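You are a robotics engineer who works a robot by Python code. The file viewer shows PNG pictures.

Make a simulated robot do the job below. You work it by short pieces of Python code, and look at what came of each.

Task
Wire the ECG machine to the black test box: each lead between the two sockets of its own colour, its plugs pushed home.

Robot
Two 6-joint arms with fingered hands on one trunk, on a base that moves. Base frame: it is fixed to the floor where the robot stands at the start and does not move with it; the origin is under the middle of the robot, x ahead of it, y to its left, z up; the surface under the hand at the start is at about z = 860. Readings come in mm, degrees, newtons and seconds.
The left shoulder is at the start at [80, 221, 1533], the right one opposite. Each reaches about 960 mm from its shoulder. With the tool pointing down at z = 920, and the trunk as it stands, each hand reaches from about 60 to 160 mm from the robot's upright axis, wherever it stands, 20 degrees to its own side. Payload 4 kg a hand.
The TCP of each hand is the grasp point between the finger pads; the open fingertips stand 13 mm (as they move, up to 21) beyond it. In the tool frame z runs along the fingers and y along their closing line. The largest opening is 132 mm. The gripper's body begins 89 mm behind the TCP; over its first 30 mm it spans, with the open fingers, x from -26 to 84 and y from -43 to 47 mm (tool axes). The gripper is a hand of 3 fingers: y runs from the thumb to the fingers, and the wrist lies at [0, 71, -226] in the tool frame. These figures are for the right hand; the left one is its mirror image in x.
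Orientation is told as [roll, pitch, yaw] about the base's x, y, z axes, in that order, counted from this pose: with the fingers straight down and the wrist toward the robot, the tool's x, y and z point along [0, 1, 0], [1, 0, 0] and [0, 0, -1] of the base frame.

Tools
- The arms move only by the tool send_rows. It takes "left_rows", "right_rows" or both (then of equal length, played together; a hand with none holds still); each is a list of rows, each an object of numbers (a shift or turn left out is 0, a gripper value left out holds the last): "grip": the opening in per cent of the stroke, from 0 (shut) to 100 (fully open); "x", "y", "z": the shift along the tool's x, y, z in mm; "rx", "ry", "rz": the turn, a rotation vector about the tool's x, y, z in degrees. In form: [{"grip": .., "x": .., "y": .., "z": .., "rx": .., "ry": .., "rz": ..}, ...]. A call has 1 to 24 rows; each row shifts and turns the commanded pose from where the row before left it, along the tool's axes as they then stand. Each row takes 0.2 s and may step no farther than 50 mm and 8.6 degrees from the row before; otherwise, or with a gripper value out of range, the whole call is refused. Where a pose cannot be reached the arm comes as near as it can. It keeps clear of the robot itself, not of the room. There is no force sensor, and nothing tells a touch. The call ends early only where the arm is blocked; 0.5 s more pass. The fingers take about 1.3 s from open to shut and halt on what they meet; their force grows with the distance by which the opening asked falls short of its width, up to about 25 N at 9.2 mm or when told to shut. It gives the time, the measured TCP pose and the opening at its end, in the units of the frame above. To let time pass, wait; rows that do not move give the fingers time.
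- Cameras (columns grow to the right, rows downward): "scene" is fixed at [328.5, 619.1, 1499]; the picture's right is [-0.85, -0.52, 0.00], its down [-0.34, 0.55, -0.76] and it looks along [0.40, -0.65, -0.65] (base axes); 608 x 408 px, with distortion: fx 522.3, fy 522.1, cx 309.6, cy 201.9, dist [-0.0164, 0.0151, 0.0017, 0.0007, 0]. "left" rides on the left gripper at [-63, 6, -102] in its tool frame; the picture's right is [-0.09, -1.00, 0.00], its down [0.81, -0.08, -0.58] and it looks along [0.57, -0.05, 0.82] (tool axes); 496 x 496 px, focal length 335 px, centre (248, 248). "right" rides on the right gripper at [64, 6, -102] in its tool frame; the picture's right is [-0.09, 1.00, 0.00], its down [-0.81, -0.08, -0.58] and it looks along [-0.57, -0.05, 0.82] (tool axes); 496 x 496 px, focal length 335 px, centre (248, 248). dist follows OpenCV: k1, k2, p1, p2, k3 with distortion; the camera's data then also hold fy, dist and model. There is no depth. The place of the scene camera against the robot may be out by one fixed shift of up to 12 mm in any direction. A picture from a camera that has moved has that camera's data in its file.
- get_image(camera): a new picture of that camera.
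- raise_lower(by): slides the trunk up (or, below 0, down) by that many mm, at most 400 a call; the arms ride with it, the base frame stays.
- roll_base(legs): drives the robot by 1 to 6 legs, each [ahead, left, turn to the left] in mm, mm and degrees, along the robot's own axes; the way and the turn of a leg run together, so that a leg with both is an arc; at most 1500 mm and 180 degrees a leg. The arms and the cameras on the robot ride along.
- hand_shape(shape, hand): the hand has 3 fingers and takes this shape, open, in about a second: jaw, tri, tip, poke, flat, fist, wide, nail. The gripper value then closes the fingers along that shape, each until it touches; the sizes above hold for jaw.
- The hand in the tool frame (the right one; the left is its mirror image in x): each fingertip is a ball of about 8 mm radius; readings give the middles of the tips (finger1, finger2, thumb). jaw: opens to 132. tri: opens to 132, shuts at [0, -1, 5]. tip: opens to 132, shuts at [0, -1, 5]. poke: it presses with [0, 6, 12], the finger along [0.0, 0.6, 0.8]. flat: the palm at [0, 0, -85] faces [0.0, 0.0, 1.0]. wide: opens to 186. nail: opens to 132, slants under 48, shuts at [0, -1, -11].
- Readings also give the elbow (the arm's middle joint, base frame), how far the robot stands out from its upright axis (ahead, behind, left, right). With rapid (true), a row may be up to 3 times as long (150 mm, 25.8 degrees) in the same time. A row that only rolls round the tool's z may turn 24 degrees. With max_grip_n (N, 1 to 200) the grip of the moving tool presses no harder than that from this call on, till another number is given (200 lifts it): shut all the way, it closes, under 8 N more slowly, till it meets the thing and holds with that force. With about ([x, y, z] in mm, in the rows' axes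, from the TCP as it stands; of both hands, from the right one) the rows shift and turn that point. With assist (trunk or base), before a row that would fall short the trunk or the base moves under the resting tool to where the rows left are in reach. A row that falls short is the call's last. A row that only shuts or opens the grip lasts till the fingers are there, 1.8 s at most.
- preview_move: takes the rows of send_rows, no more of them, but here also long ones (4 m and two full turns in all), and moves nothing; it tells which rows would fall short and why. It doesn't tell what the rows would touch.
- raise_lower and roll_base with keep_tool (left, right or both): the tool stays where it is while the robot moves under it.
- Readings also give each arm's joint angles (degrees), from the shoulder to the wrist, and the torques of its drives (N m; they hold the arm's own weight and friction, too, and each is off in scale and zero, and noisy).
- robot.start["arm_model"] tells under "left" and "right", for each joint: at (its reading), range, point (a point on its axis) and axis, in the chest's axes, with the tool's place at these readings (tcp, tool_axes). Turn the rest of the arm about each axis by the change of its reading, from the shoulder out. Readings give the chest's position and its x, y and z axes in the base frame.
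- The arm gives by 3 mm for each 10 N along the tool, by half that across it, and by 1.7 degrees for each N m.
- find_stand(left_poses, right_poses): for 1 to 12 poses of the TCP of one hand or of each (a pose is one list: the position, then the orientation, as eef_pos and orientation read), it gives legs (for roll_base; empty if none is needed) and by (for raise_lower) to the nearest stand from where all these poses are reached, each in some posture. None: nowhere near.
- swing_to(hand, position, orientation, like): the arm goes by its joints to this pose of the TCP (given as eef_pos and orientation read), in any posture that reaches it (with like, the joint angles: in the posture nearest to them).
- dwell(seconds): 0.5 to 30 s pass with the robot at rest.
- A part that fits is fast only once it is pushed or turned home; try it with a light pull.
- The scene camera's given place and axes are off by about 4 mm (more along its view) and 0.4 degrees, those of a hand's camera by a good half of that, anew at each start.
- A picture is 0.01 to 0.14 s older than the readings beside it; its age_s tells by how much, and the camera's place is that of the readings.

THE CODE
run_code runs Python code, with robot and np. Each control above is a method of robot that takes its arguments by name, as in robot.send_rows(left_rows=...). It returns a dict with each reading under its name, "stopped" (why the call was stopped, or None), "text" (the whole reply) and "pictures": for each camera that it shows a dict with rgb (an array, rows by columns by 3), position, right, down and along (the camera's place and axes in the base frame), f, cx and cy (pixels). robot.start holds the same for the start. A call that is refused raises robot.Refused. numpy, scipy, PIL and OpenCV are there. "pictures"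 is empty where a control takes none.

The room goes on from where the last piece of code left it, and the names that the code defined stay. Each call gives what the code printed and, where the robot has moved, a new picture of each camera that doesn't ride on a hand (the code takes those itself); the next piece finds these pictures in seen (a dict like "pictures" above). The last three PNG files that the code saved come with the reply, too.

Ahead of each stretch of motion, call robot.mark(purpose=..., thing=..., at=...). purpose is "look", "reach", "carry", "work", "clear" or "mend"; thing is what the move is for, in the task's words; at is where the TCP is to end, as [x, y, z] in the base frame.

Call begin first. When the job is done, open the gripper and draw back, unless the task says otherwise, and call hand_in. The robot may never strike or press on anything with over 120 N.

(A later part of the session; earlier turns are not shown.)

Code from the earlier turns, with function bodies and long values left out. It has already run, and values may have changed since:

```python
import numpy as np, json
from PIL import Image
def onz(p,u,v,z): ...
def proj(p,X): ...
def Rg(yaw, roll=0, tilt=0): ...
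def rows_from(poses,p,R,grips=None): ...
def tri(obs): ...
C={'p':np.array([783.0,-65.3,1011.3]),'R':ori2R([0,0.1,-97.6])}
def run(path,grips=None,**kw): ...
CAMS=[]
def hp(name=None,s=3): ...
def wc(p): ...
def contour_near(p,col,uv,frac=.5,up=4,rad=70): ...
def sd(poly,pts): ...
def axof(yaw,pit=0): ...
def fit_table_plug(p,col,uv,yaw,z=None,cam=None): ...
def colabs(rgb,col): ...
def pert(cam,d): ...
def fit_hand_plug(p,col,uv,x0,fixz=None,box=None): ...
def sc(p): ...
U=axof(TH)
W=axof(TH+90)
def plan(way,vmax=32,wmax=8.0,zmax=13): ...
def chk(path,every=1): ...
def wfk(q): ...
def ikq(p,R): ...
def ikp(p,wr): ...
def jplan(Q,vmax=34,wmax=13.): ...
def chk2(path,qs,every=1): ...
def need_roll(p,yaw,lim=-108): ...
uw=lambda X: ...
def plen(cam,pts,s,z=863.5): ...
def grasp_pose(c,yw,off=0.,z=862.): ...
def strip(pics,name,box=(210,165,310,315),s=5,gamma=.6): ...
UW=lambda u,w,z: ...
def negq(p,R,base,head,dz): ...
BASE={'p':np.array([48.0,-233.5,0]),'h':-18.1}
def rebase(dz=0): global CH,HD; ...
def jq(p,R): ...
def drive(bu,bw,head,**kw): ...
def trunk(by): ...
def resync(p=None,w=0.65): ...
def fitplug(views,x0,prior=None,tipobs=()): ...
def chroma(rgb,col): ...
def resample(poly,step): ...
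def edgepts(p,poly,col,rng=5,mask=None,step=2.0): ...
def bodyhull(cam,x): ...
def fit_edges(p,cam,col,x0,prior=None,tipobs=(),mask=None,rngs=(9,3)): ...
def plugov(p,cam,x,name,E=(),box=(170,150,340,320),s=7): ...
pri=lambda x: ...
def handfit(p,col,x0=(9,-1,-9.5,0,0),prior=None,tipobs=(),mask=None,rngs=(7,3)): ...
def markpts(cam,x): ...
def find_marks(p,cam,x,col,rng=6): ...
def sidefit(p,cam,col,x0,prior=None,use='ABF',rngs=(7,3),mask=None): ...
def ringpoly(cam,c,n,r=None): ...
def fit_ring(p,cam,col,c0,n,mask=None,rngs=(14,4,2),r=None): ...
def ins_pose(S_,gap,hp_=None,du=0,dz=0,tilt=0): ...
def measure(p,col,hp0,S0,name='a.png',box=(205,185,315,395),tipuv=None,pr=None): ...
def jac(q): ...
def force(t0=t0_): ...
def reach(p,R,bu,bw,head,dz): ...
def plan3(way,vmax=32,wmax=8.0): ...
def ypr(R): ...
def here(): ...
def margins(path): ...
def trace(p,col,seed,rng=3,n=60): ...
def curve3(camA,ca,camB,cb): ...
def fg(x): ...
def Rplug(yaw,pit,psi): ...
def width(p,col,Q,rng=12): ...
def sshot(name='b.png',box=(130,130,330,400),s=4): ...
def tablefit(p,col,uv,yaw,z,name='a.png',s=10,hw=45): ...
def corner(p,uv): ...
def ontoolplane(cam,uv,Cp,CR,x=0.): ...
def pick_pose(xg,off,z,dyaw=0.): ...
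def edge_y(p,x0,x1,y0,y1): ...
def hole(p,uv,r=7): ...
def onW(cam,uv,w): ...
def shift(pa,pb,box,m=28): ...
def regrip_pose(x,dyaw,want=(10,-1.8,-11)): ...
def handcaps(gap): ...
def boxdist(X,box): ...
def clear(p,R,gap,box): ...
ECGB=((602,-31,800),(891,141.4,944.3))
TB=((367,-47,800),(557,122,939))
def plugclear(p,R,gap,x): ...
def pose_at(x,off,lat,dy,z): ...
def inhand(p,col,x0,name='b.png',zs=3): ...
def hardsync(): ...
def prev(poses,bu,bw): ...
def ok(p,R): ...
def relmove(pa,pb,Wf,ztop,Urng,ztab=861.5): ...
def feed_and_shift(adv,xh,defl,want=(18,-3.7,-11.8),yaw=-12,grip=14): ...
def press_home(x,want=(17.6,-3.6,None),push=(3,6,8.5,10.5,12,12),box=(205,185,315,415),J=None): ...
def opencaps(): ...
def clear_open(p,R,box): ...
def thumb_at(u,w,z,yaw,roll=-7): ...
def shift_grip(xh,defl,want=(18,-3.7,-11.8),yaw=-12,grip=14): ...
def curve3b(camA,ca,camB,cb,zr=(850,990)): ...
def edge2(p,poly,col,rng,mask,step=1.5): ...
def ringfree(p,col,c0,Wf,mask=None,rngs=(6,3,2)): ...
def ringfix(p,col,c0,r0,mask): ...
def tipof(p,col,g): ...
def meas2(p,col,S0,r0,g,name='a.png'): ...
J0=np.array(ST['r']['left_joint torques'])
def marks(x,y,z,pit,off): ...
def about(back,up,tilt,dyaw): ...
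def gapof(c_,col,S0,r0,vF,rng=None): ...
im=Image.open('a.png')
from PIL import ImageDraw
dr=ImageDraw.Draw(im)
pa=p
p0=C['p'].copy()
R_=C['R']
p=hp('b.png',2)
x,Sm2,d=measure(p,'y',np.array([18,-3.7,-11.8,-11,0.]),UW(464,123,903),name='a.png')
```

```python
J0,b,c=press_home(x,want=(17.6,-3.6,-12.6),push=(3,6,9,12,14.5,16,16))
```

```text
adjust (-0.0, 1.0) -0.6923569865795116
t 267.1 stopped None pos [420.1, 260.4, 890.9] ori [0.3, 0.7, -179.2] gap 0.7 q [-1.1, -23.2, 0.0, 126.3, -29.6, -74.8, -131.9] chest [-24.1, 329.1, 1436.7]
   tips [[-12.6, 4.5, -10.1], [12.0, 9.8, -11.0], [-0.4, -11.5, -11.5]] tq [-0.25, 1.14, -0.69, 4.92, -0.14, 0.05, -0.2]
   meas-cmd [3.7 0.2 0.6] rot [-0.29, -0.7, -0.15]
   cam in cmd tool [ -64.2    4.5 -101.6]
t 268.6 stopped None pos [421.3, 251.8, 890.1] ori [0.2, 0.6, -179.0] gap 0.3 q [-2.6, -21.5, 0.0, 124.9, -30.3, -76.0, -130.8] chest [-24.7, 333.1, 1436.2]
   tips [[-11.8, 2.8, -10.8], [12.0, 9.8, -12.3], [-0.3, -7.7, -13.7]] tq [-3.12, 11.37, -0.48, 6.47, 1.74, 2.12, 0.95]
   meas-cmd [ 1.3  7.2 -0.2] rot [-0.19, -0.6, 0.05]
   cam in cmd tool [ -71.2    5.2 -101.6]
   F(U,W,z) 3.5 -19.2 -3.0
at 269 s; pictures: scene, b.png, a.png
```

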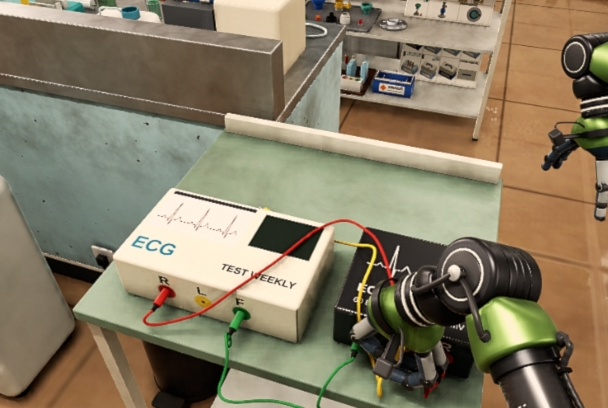

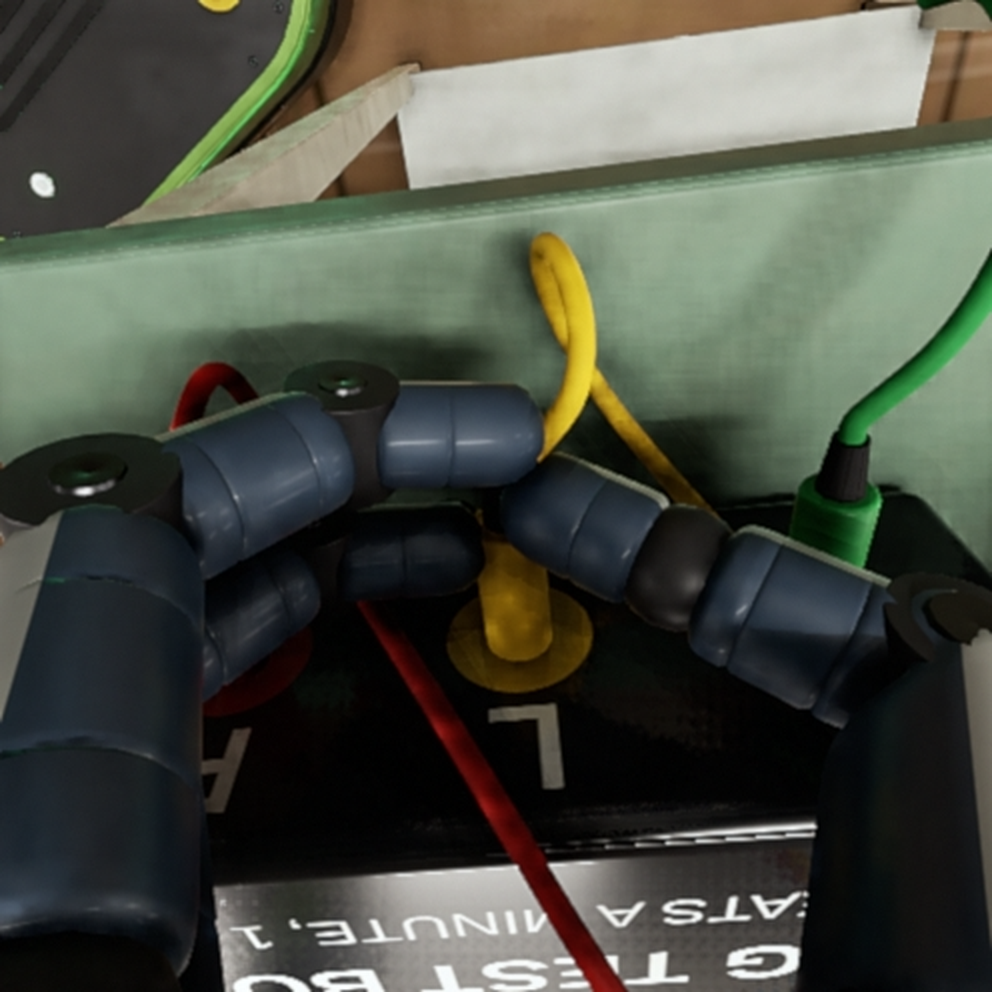

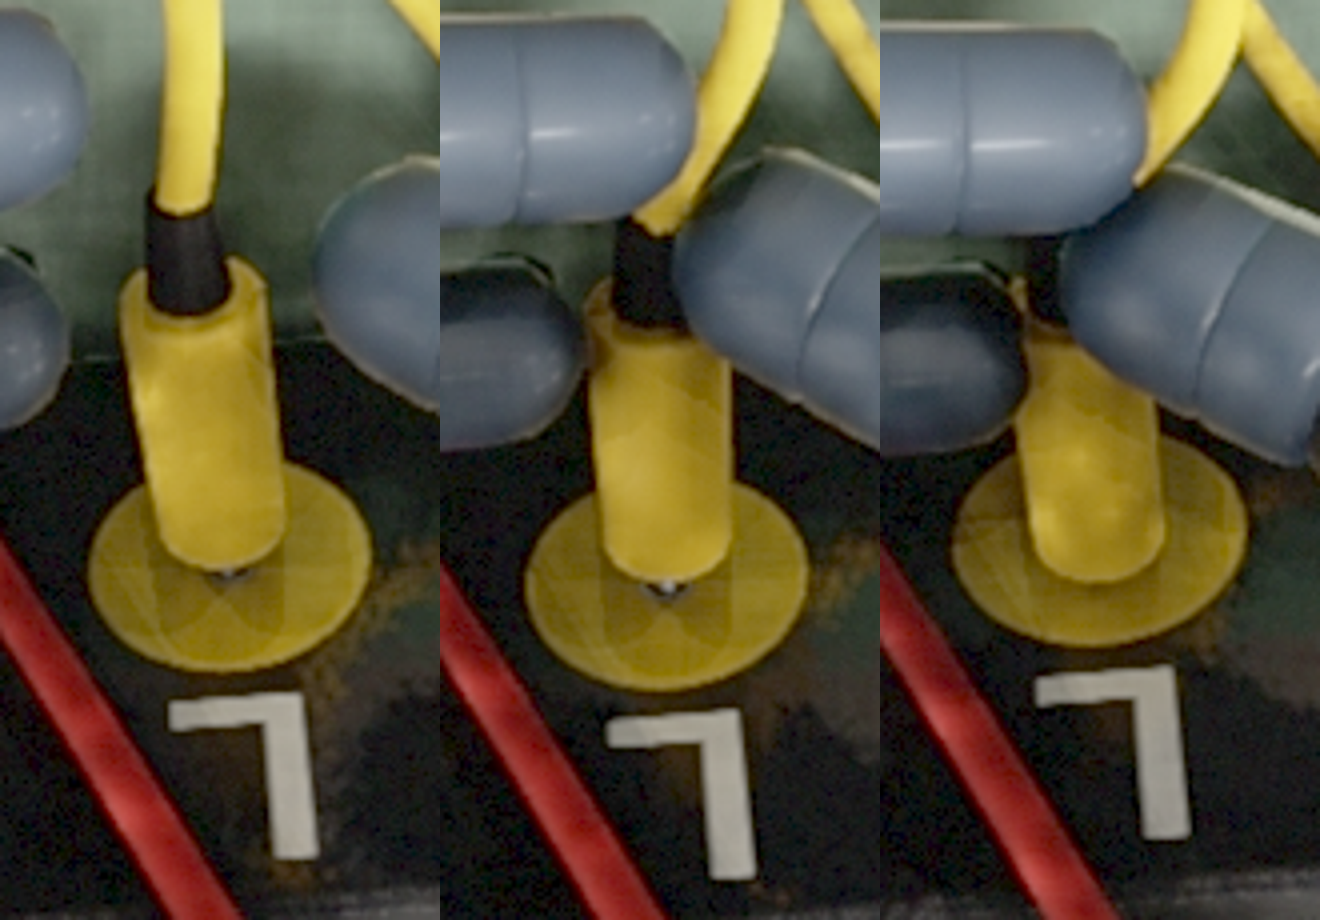

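```python
def gridstrip(idx,name,box=(228,280,300,355),s=5):
    strip([CAMS[i] for i in idx],name,box=box,s=s,gamma=.55); im=Image.open(name); im=im.resize((im.width,im.height*2),Image.BICUBIC); dr=ImageDraw.Draw(im)
    for v in range(box[1]+10,box[3],10):
        for k in range(len(idx)):
            x0=k*(box[2]-box[0])*s; dr.line([(x0,(v-box[1]+.5)*s*2),(x0+40,(v-box[1]+.5)*s*2)],fill=(0,255,255),width=1)
        dr.text((2,(v-box[1])*s*2-9),str(v),fill=(255,255,255))
    im.save(name)
gridstrip([69,85,86,104,len(CAMS)-1],'a.png')
```

```text
at 269 s; pictures: a.png
```

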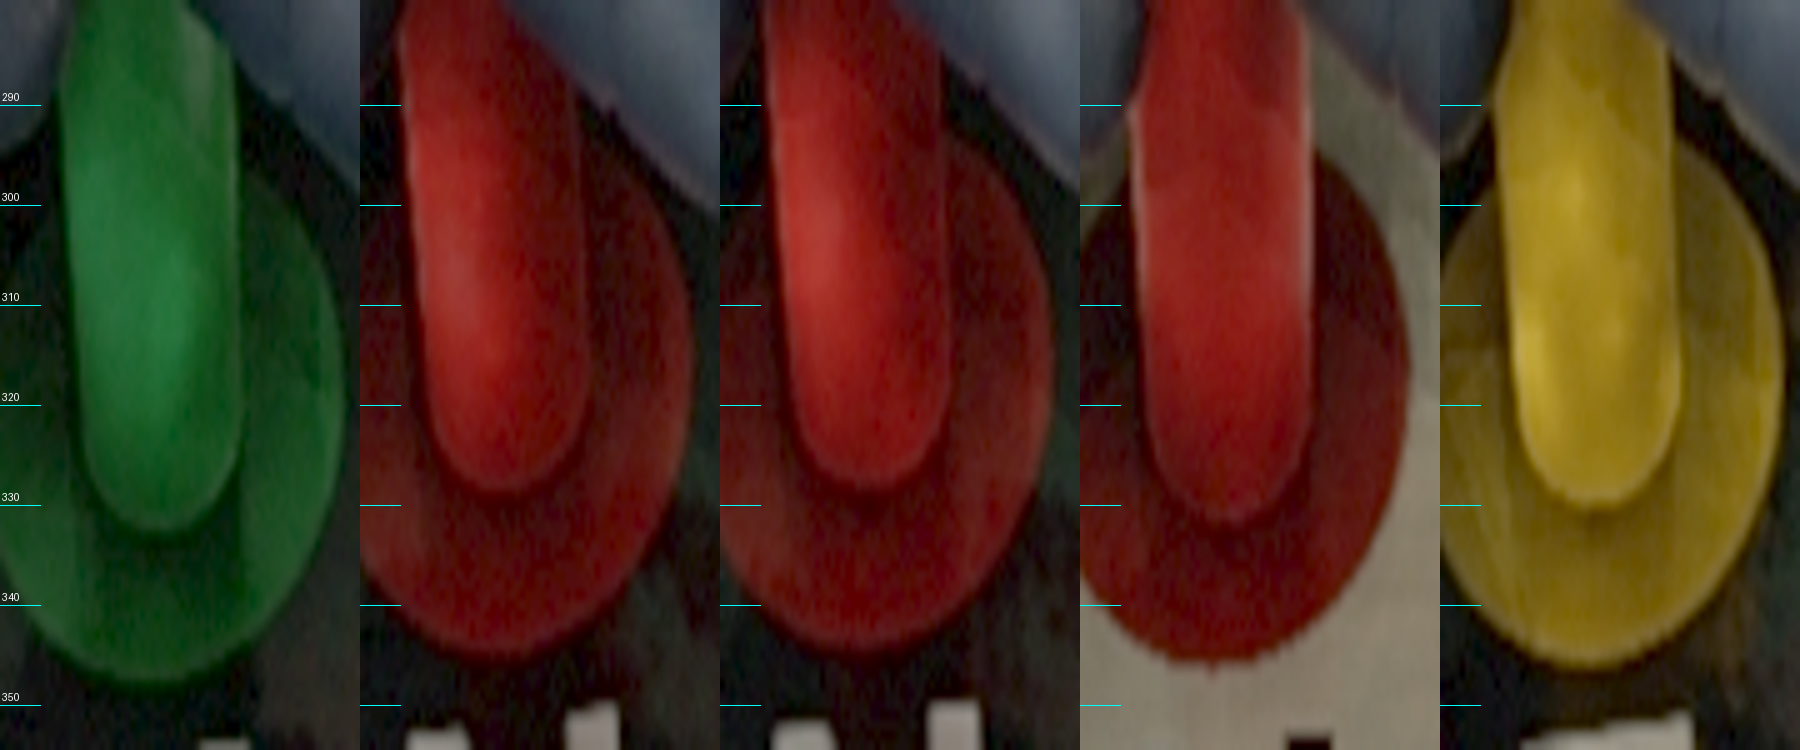

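```python
p0=C['p'].copy(); R_=C['R']
run([(p0-W*2,R_)]); c2=hp(); force(J0)
robot.mark(purpose='work',thing='light pull on the yellow plug at the test box',at=[float(v) for v in p0+W*10.5])
run([(p0+W*d_,R_) for d_ in (3,7.5,10.5)])
d_=hp('b.png',2); force(J0)
n_=len(CAMS); gridstrip([n_-3,n_-2,n_-1],'a.png')
```

```text
t 269.2 stopped None pos [421.3, 251.5, 890.1] ori [0.2, 0.5, -178.9] gap 0.3 q [-2.7, -21.3, 0.0, 124.8, -30.4, -76.2, -130.7] chest [-24.9, 334.2, 1435.9]
   tips [[-11.8, 2.8, -10.8], [12.0, 9.8, -12.3], [-0.3, -7.7, -13.7]] tq [-5.62, 14.63, 0.17, 6.44, 2.3, 2.68, 1.17]
   meas-cmd [ 0.8  8.8 -0.2] rot [-0.19, -0.5, 0.15]
   cam in cmd tool [ -72.8    5.7 -101.6]
   F(U,W,z) 2.2 -27.2 -5.2
t 270.4 stopped None pos [422.1, 253.0, 890.4] ori [0.4, 0.5, -179.1] gap 0.4 q [-1.8, -22.2, 0.0, 125.6, -29.8, -75.5, -131.3] chest [-23.2, 328.3, 1434.5]
   tips [[-12.5, 4.1, -11.1], [12.1, 9.5, -10.5], [-0.3, -7.7, -13.7]] tq [0.46, 1.16, -0.59, 5.56, -0.56, -0.25, -0.21]
   meas-cmd [ 4.4 -1.9  0.1] rot [-0.39, -0.51, -0.05]
   cam in cmd tool [ -63.6    5.  -101.5]
   F(U,W,z) 0.9 2.2 2.7
at 270 s; pictures: scene, b.png, a.png
```

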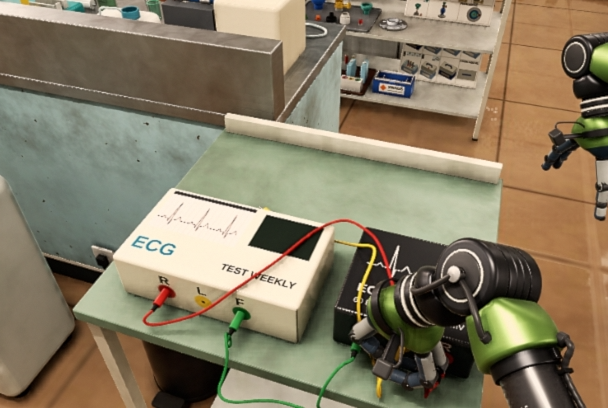

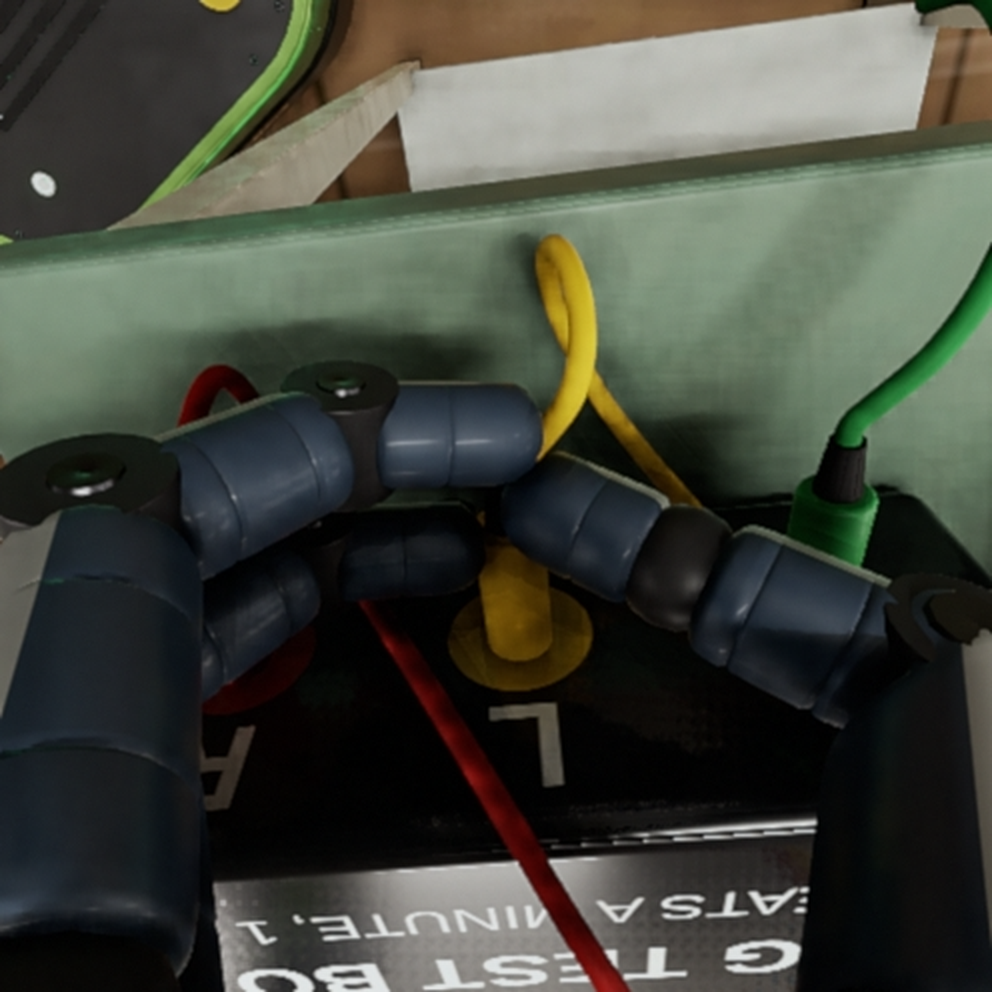

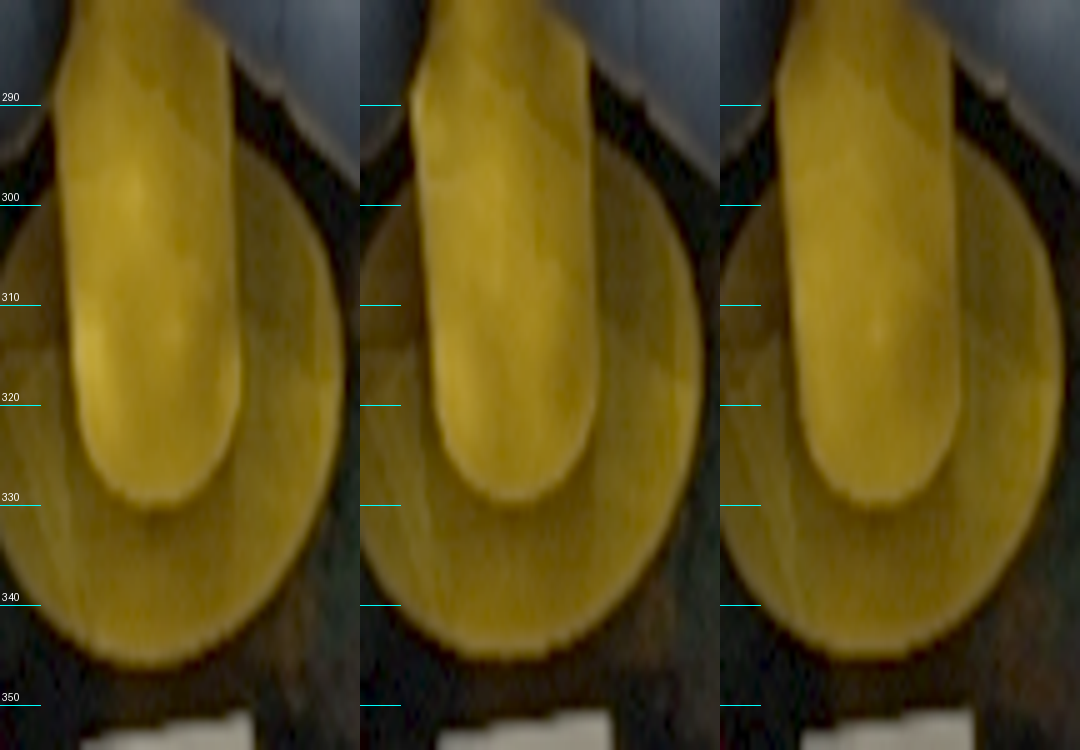

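```python
run([(C['p']+W*2.2,C['R'])]); d_=hp('b.png',2); force(J0)
n_=len(CAMS); gridstrip([n_-2,n_-1],'a.png')
```

```text
t 271.2 stopped None pos [420.9, 253.6, 891.4] ori [0.4, 0.5, -179.1] gap 0.4 q [-1.7, -22.3, 0.0, 125.7, -29.8, -75.4, -131.4] chest [-22.8, 328.3, 1435.3]
   tips [[-11.8, 2.5, -11.4], [11.9, 9.3, -11.4], [-0.3, -7.7, -13.7]] tq [1.14, -1.72, -1.28, 4.52, -1.02, -0.52, -0.37]
   meas-cmd [ 3.7 -3.4  1.1] rot [-0.39, -0.51, -0.05]
   cam in cmd tool [ -62.     4.3 -101.5]
   F(U,W,z) 0.4 6.5 1.4
at 271 s; pictures: scene, b.png, a.png
```

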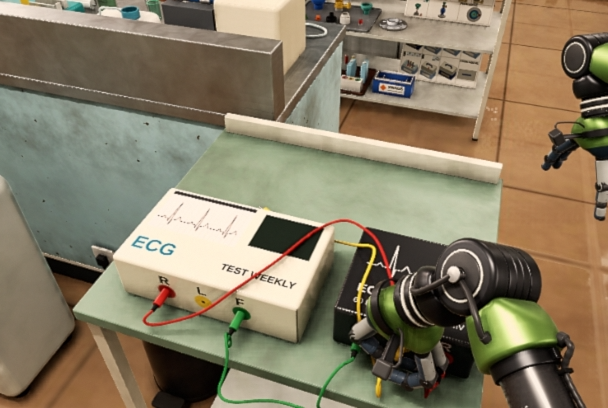

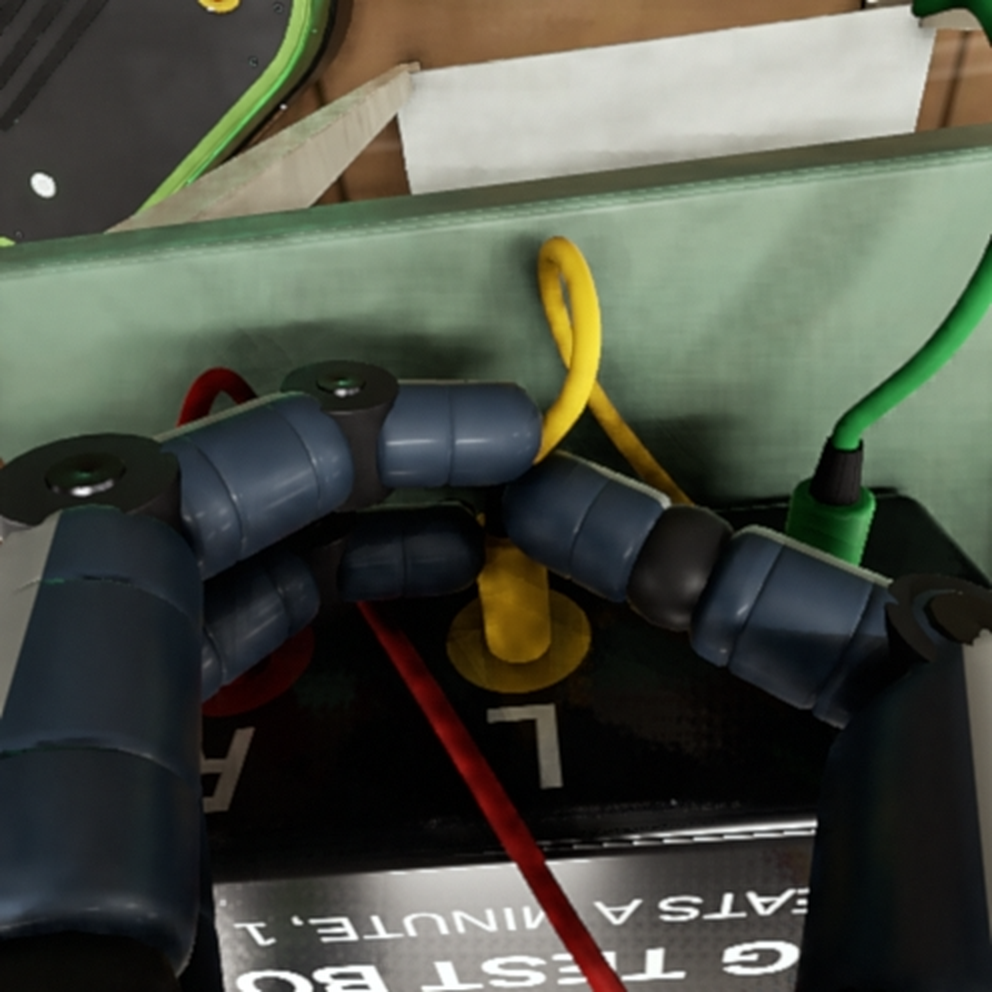

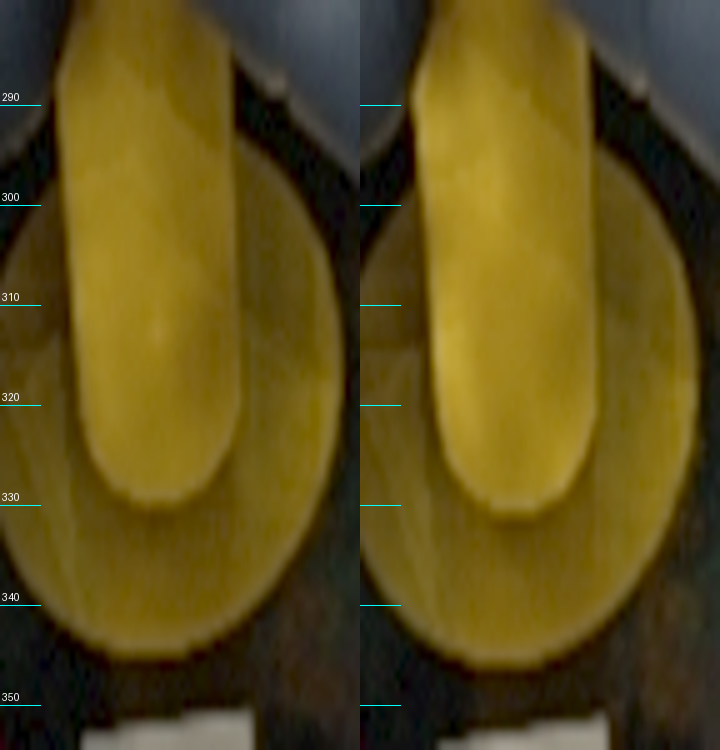

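```python
p0=C['p'].copy(); R_=C['R']; p1=p0-W*3.5
robot.mark(purpose='clear',thing='yellow lead plug at the test box',at=[float(v) for v in p1+[0,0,115]])
path=[(p1,R_)]*3+[(p1+[0,0,z],Rg(ypr(R_)[0]+dy_)) for z,dy_ in ((8,0),(24,0),(50,0),(80,3),(103,8),(115,12))]
print(margins(path)); t_=robot.preview_move(left_rows=rows_from(path,C['p'],C['R'],None))['text']; assert 'fall short' not in t_,t_
run(path,[18]*len(path))
p=hp('a.png',2); q=sshot('b.png',box=(200,160,520,408),s=4); print(uw(C['p']),C['p'][2])
```

```text
[22.0, 22.0, 22.0, 21.0, 18.0, 15.0, 11.0, 9.0, 8.0]
t 273.5 stopped None pos [420.3, 254.2, 1006.5] ori [0.5, 0.3, -167.2] gap 24.1 q [-3.7, -13.9, 0.0, 139.9, -35.3, -101.3, -132.6] chest [-23.6, 328.7, 1436.0]
   tips [[-12.1, 20.1, -11.2], [12.0, 19.3, -11.3], [-0.3, -20.3, -12.1]] tq [-0.39, 3.96, -0.55, 4.43, -0.27, 0.04, -0.17]
   meas-cmd [2.4 0.6 1.2] rot [-0.42, -0.4, -0.15]
   cam in cmd tool [ -66.2    4.3 -101.3]
(464.1, 153.5) 1005.2518239401741
at 274 s; pictures: scene, a.png, b.png
```

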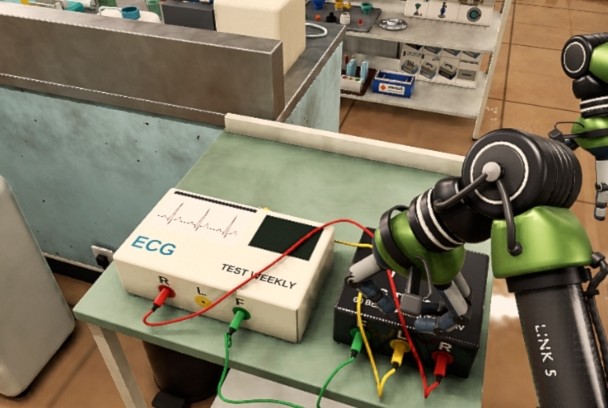

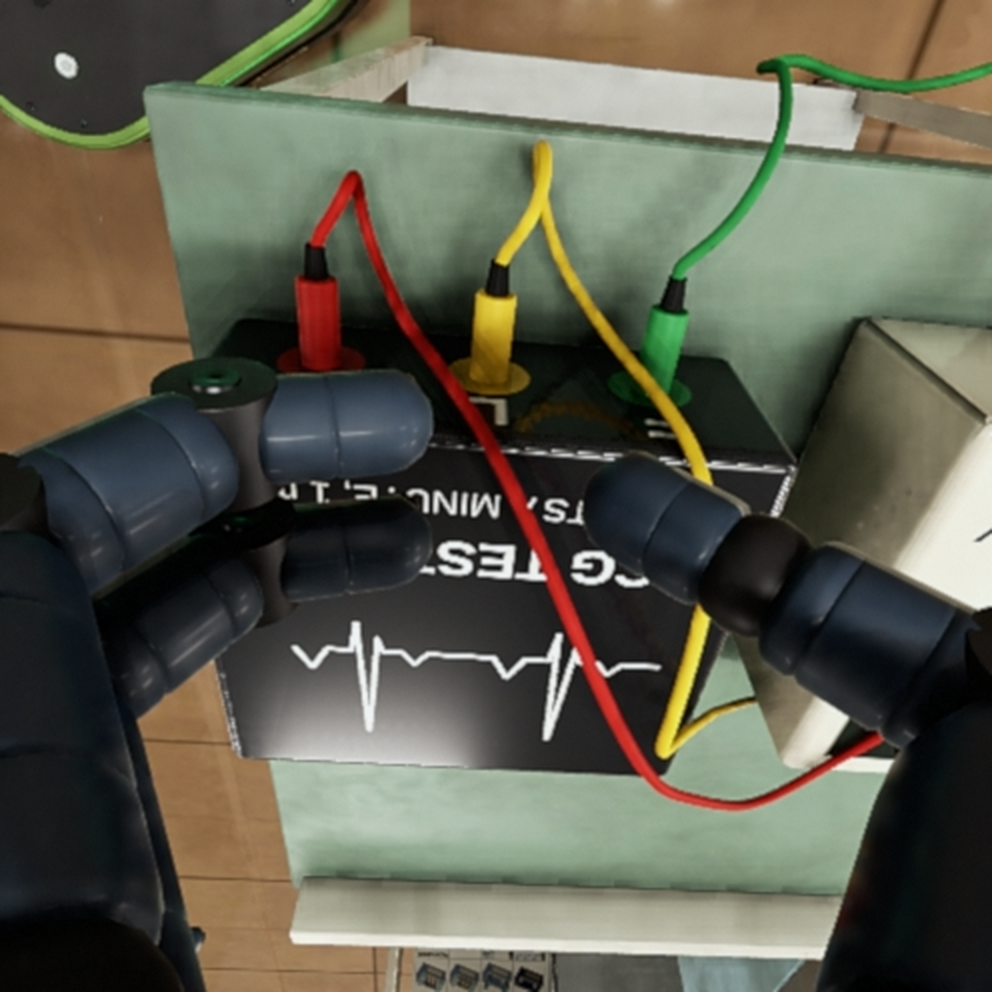

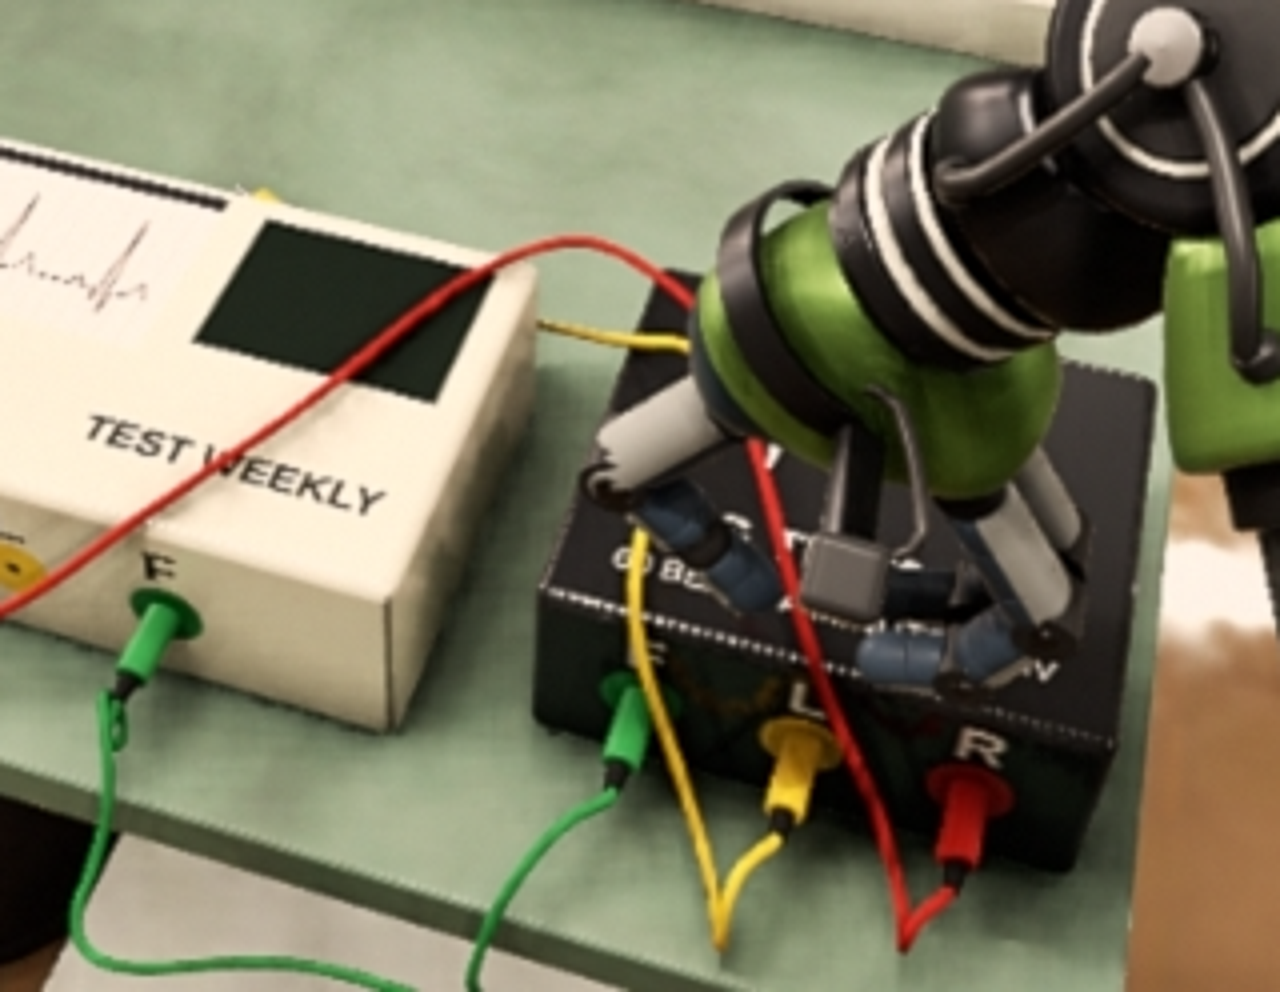

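```python
s_=sc(q); A_=onz(s_,258.8,206.3,867); B_=onz(s_,266,208.3,872); print(uw(A_),uw(B_))
xy2=np.r_[UW(733,-98,867),-7,0]
for bw in (120,150,180,200):
    o=[]
    for dy in (-7,3):
      for z in (851.5,890,1000):
        P_,R_=pose_at(xy2,7,-1,dy,z); q_,m=reach(P_,R_,45,bw,-45.8,-97); o.append(round(m))
    print(bw,o)
for dy in (-7,-12):
    P_,R_=pose_at(xy2,7,-3,dy,856.5); print(dy,clear(P_,R_,20,ECGB))
```

```text
(766.9, -113.2) (749.8, -107.1)
120 [17, 12, -1, 12, 7, -6]
150 [17, 12, -1, 12, 7, -6]
180 [17, 12, -1, 13, 7, -6]
200 [18, 13, -1, 14, 8, -6]
-7 0.5373939121367854
-12 2.2299230812571054
at 274 s; pictures: none, as the robot has not moved
```

```python
P_,R_=pose_at(xy2,7,-1,-7,851.5)
robot.mark(purpose='reach',thing='second yellow lead plug',at=[float(v) for v in P_])
drive(45,165,BASE['h'])
P_,R_=pose_at(xy2,7,-1,-9,925); P_=P_-W*8
path=plan3([here(),(UW(600,-70,1000),-140,0,0),(UW(690,-105,975),-118,0,0),(P_,*ypr(R_))],vmax=36,wmax=8.2)
print(len(path),margins(path),[round(min(clear(a,b,24,ECGB),clear(a,b,24,TB))) for a,b in path])
t_=robot.preview_move(left_rows=rows_from(path,C['p'],C['R'],None))['text']; print(t_); assert 'fall short' not in t_
run(path,[16]*len(path))
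p=hp('b.png',2); cam=wc(p); print(proj(cam,xy2[:3]))
```

```text
t 275.8 stopped None pos [462.3, 89.5, 1006.8] ori [0.5, 0.6, -167.1] gap 24.1 q [-4.0, -14.1, 0.0, 139.9, -35.7, -101.1, -132.5] chest [18.2, 164.8, 1435.3]
   tips [[-12.1, 20.1, -11.2], [12.0, 19.3, -11.3], [-0.3, -20.3, -12.1]] tq [0.2, 5.13, 0.13, 4.26, -0.16, 0.17, -0.16]
   base [15.9, 163.6, -45.5] (52.2, 155.9)
rebase [[ 3.5 -6.5  0. ]
 [-0.8  1.1  0.8]
 [-1.4  2.7 -0.2]
 [-1.4  2.7 -0.2]] 0.06232285872672297
11 [10.0, 11.0, 10.0, 9.0, 7.0, 6.0, 6.0, 5.0, 6.0, 7.0, 8.0] [68, 68, 67, 64, 64, 65, 65, 63, 48, 32, 21]
every row is in reach
left fingertips at the last pose, as now bent (base frame): [[715.0, 45.0, 940.0], [739.0, 39.0, 940.0], [738.0, 81.0, 941.0]]
t 278.7 stopped None pos [733.9, 61.6, 929.3] ori [0.8, -0.3, -106.2] gap 21.2 q [16.4, 27.5, 0.0, 75.1, -40.9, -107.1, -87.6] chest [19.7, 163.0, 1435.6]
   tips [[-11.4, 17.5, -11.9], [12.3, 18.1, -11.0], [-0.3, -19.1, -11.6]] tq [-0.28, 21.93, 0.25, 4.6, -0.42, -0.14, -0.01]
   meas-cmd [ 2.8 -0.3  4.3] rot [-0.51, -0.69, -0.2]
   cam in cmd tool [ -61.5    6.5 -104.2]
[[265.4 174.2]]
at 279 s; pictures: scene, b.png
```

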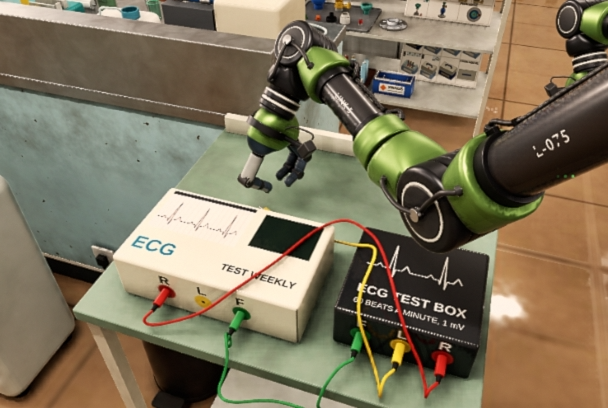

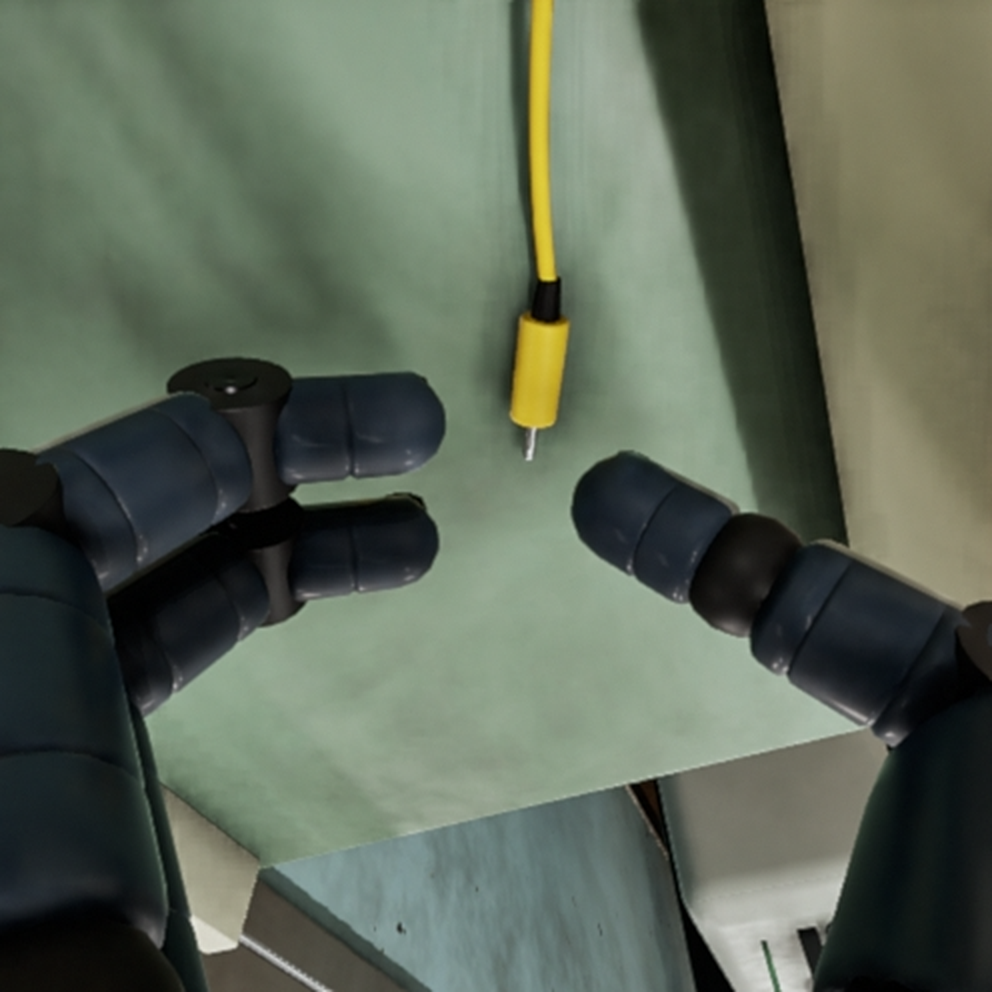

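```python
xy2=tablefit(p,'y',(270,185),-15,865.5,name=None)
xs_,res,E,mk=sidefit(p,cam,'y',xy2,use='AF',prior=lambda x:np.array([(x[2]-865.5)*2,x[4]/3]),rngs=(5,3)); print(uw(xs_[:3]),xs_,res)
plugov(p,cam,xs_,'a.png',E,box=(230,130,310,240),s=8)
for uv in ((383,2),(403,135),(423,268)): print('wall foot',[uw(onz(cam,*uv,z)) for z in (859.5,864)])
for lat in (-2,-3.5):
  for dy in (-3,-6,-9):
    P_,R_=pose_at(xs_,7,lat,dy,856.5); print(lat,dy,round(clear(P_,R_,20,ECGB),1),plugclear(P_,R_,20,xs_),round(jq(P_,R_)[1]))
```

```text
plug (739.5, -98.6) [742.7  69.7 865.5 -15.   -0.1] 0.29 73
(739.1, -98.4) [742.3  69.7 865.9 -14.8  -2.8] [-0.  0.]
wall foot [(687.2, -28.5), (686.7, -29.9)]
wall foot [(744.3, -29.5), (742.2, -30.8)]
wall foot [(834.7, -31.0), (830.1, -32.3)]
-2 -3 1.3 (np.float64(5.5), np.float64(5.8), np.float64(2.5)) 18
-2 -6 2.5 (np.float64(4.8), np.float64(6.0), np.float64(2.8)) 20
-2 -9 3.8 (np.float64(4.1), np.float64(6.1), np.float64(3.1)) 21
-3.5 -3 2.6 (np.float64(6.9), np.float64(7.3), np.float64(1.0)) 18
-3.5 -6 3.8 (np.float64(6.2), np.float64(7.4), np.float64(1.3)) 20
-3.5 -9 5.0 (np.float64(5.5), np.float64(7.6), np.float64(1.6)) 21
at 279 s; pictures: a.png
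```

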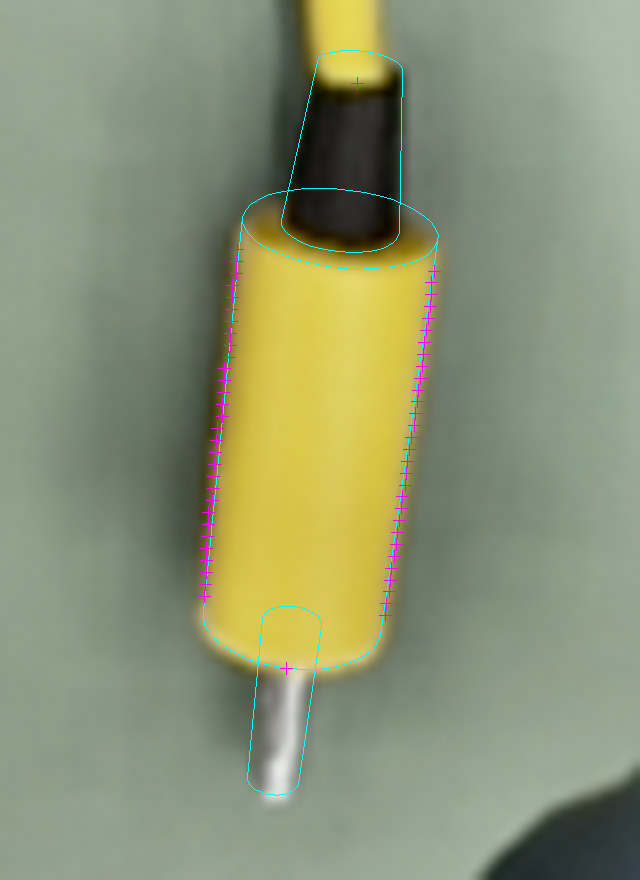

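```python
xy2=xs_.copy(); xy2[4]=0
P_,R_=pose_at(xy2,6.5,-3,-7,870)
path=plan3([here(),(P_+[0,0,25]-W*1.5,*ypr(R_)),(P_,*ypr(R_))],vmax=22)
print(margins(path),[round(clear(a,b,21,ECGB),1) for a,b in path]); t_=robot.preview_move(left_rows=rows_from(path,C['p'],C['R'],None))['text']; assert 'fall short' not in t_,t_
run(path)
p=hp('b.png',2); cam=wc(p)
xs_,res,E,mk=sidefit(p,cam,'y',xy2,use='AF',prior=lambda x:np.array([(x[2]-866)*2,x[4]/3]),rngs=(7,3)); print(uw(xs_[:3]),xs_,res, 'in tool',C['R'].T@(xs_[:3]-C['p']))
plugov(p,cam,xs_,'a.png',E,box=(205,160,315,310),s=7)
```

```text
[10.0, 13.0, 16.0, 18.0, 19.0] [np.float64(16.5), np.float64(8.1), np.float64(4.7), np.float64(3.8), np.float64(3.7)]
t 280.4 stopped None pos [738.5, 68.7, 873.9] ori [0.7, -0.2, -111.9] gap 21.2 q [17.2, 25.8, 0.0, 68.4, -39.9, -96.7, -87.2] chest [19.6, 163.1, 1435.6]
   tips [[-11.4, 17.5, -11.9], [12.3, 18.1, -11.0], [-0.3, -19.1, -11.6]] tq [0.02, 20.32, -0.61, 5.3, -0.27, -0.23, -0.1]
   meas-cmd [ 3.3 -0.7  3.9] rot [-0.45, -0.58, -0.09]
   cam in cmd tool [ -63.1    3.7 -104.5]
(737.8, -98.5) [741.   69.4 868.3 -15.3  -5.7] [-0.  0.] in tool [ 5.5 -2.2  1.7]
at 280 s; pictures: scene, b.png, a.png
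```

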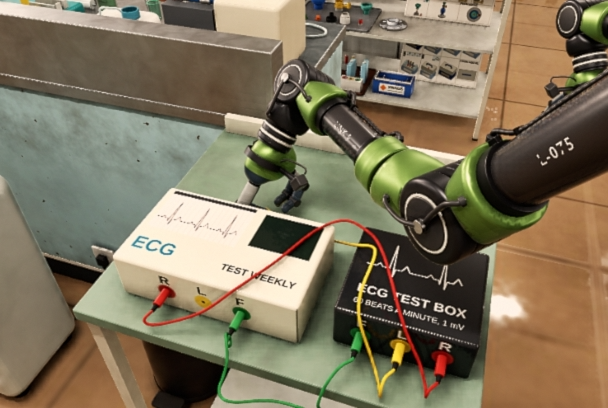

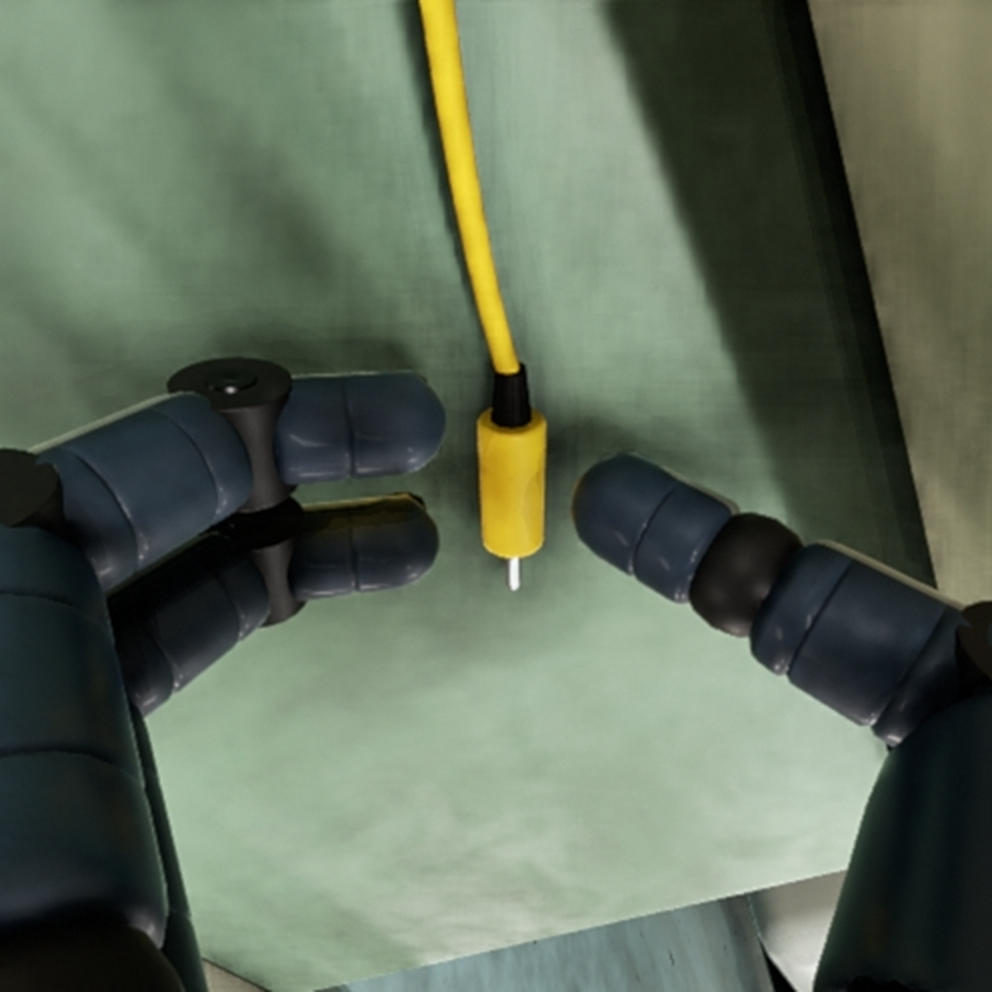

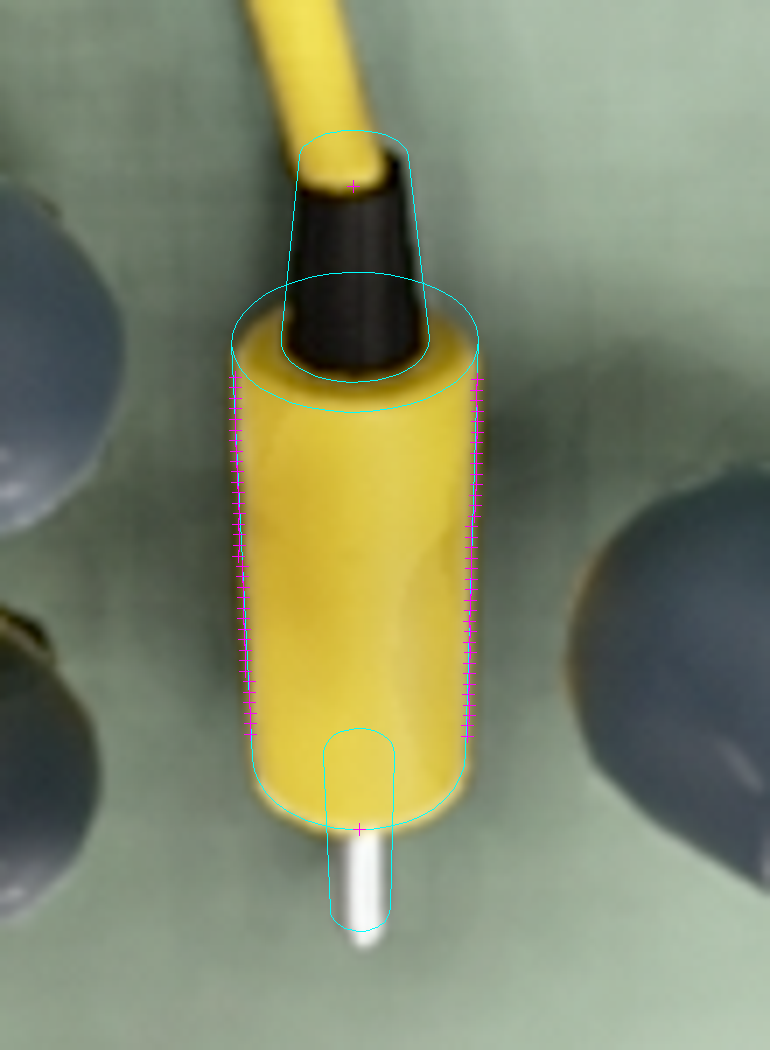

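```python
R_=C['R']; P_=C['p']+R_@np.array([.5,0,0]); P_[2]=850.5
run([(P_+[0,0,z],R_) for z in (11,4,0)]+[(P_,R_)],[16,16,16,0],max_grip_n=5)
pg=hp()
robot.mark(purpose='carry',thing='second yellow lead plug to the ECG yellow socket',at=[float(v) for v in UW(746,180,891)])
run([(P_+[0,0,z]-W*w_,R_) for z,w_ in ((8,0),(16,0),(24,1),(32,3))])
p=hp('b.png',2)
x_=inhand(p,'y',[8.3,-1.8,-10.5,-7,3],name='a.png',zs=1)
strip([pg,p,CAMS[111],CAMS[96]],'c.png',box=(215,185,295,335),s=5)
```

```text
t 282.4 stopped None pos [739.3, 67.0, 857.4] ori [0.7, 0.1, -111.8] gap 6.5 q [17.2, 26.5, 0.0, 64.7, -39.8, -94.4, -85.1] chest [19.5, 163.8, 1434.1]
   tips [[-11.4, 10.2, -9.5], [12.2, 9.5, -10.7], [0.3, -13.0, -11.8]] tq [-0.54, 17.91, -0.85, 4.35, 0.15, -0.08, -0.12]
   meas-cmd [ 3.7 -2.2  6.9] rot [-0.17, -0.69, 0.01]
   cam in cmd tool [ -62.     5.4 -107.9]
t 283.7 stopped None pos [738.9, 63.9, 885.3] ori [0.6, -0.2, -112.0] gap 5.7 q [17.0, 26.4, 0.0, 69.6, -40.1, -98.2, -88.1] chest [20.0, 163.6, 1435.5]
   tips [[-11.4, 10.2, -9.5], [12.4, 9.8, -10.9], [0.3, -13.0, -11.8]] tq [0.27, 20.61, -0.41, 4.61, -0.44, -0.2, -0.09]
   meas-cmd [ 2.6 -2.3  2.8] rot [-0.41, -0.48, -0.19]
   cam in cmd tool [ -62.5    5.2 -103.4]
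in hand [ 9.2 -2.1 -6.7 -6.1  2.2] [-0.  0.]
at 284 s; pictures: scene, b.png, a.png, c.png
```

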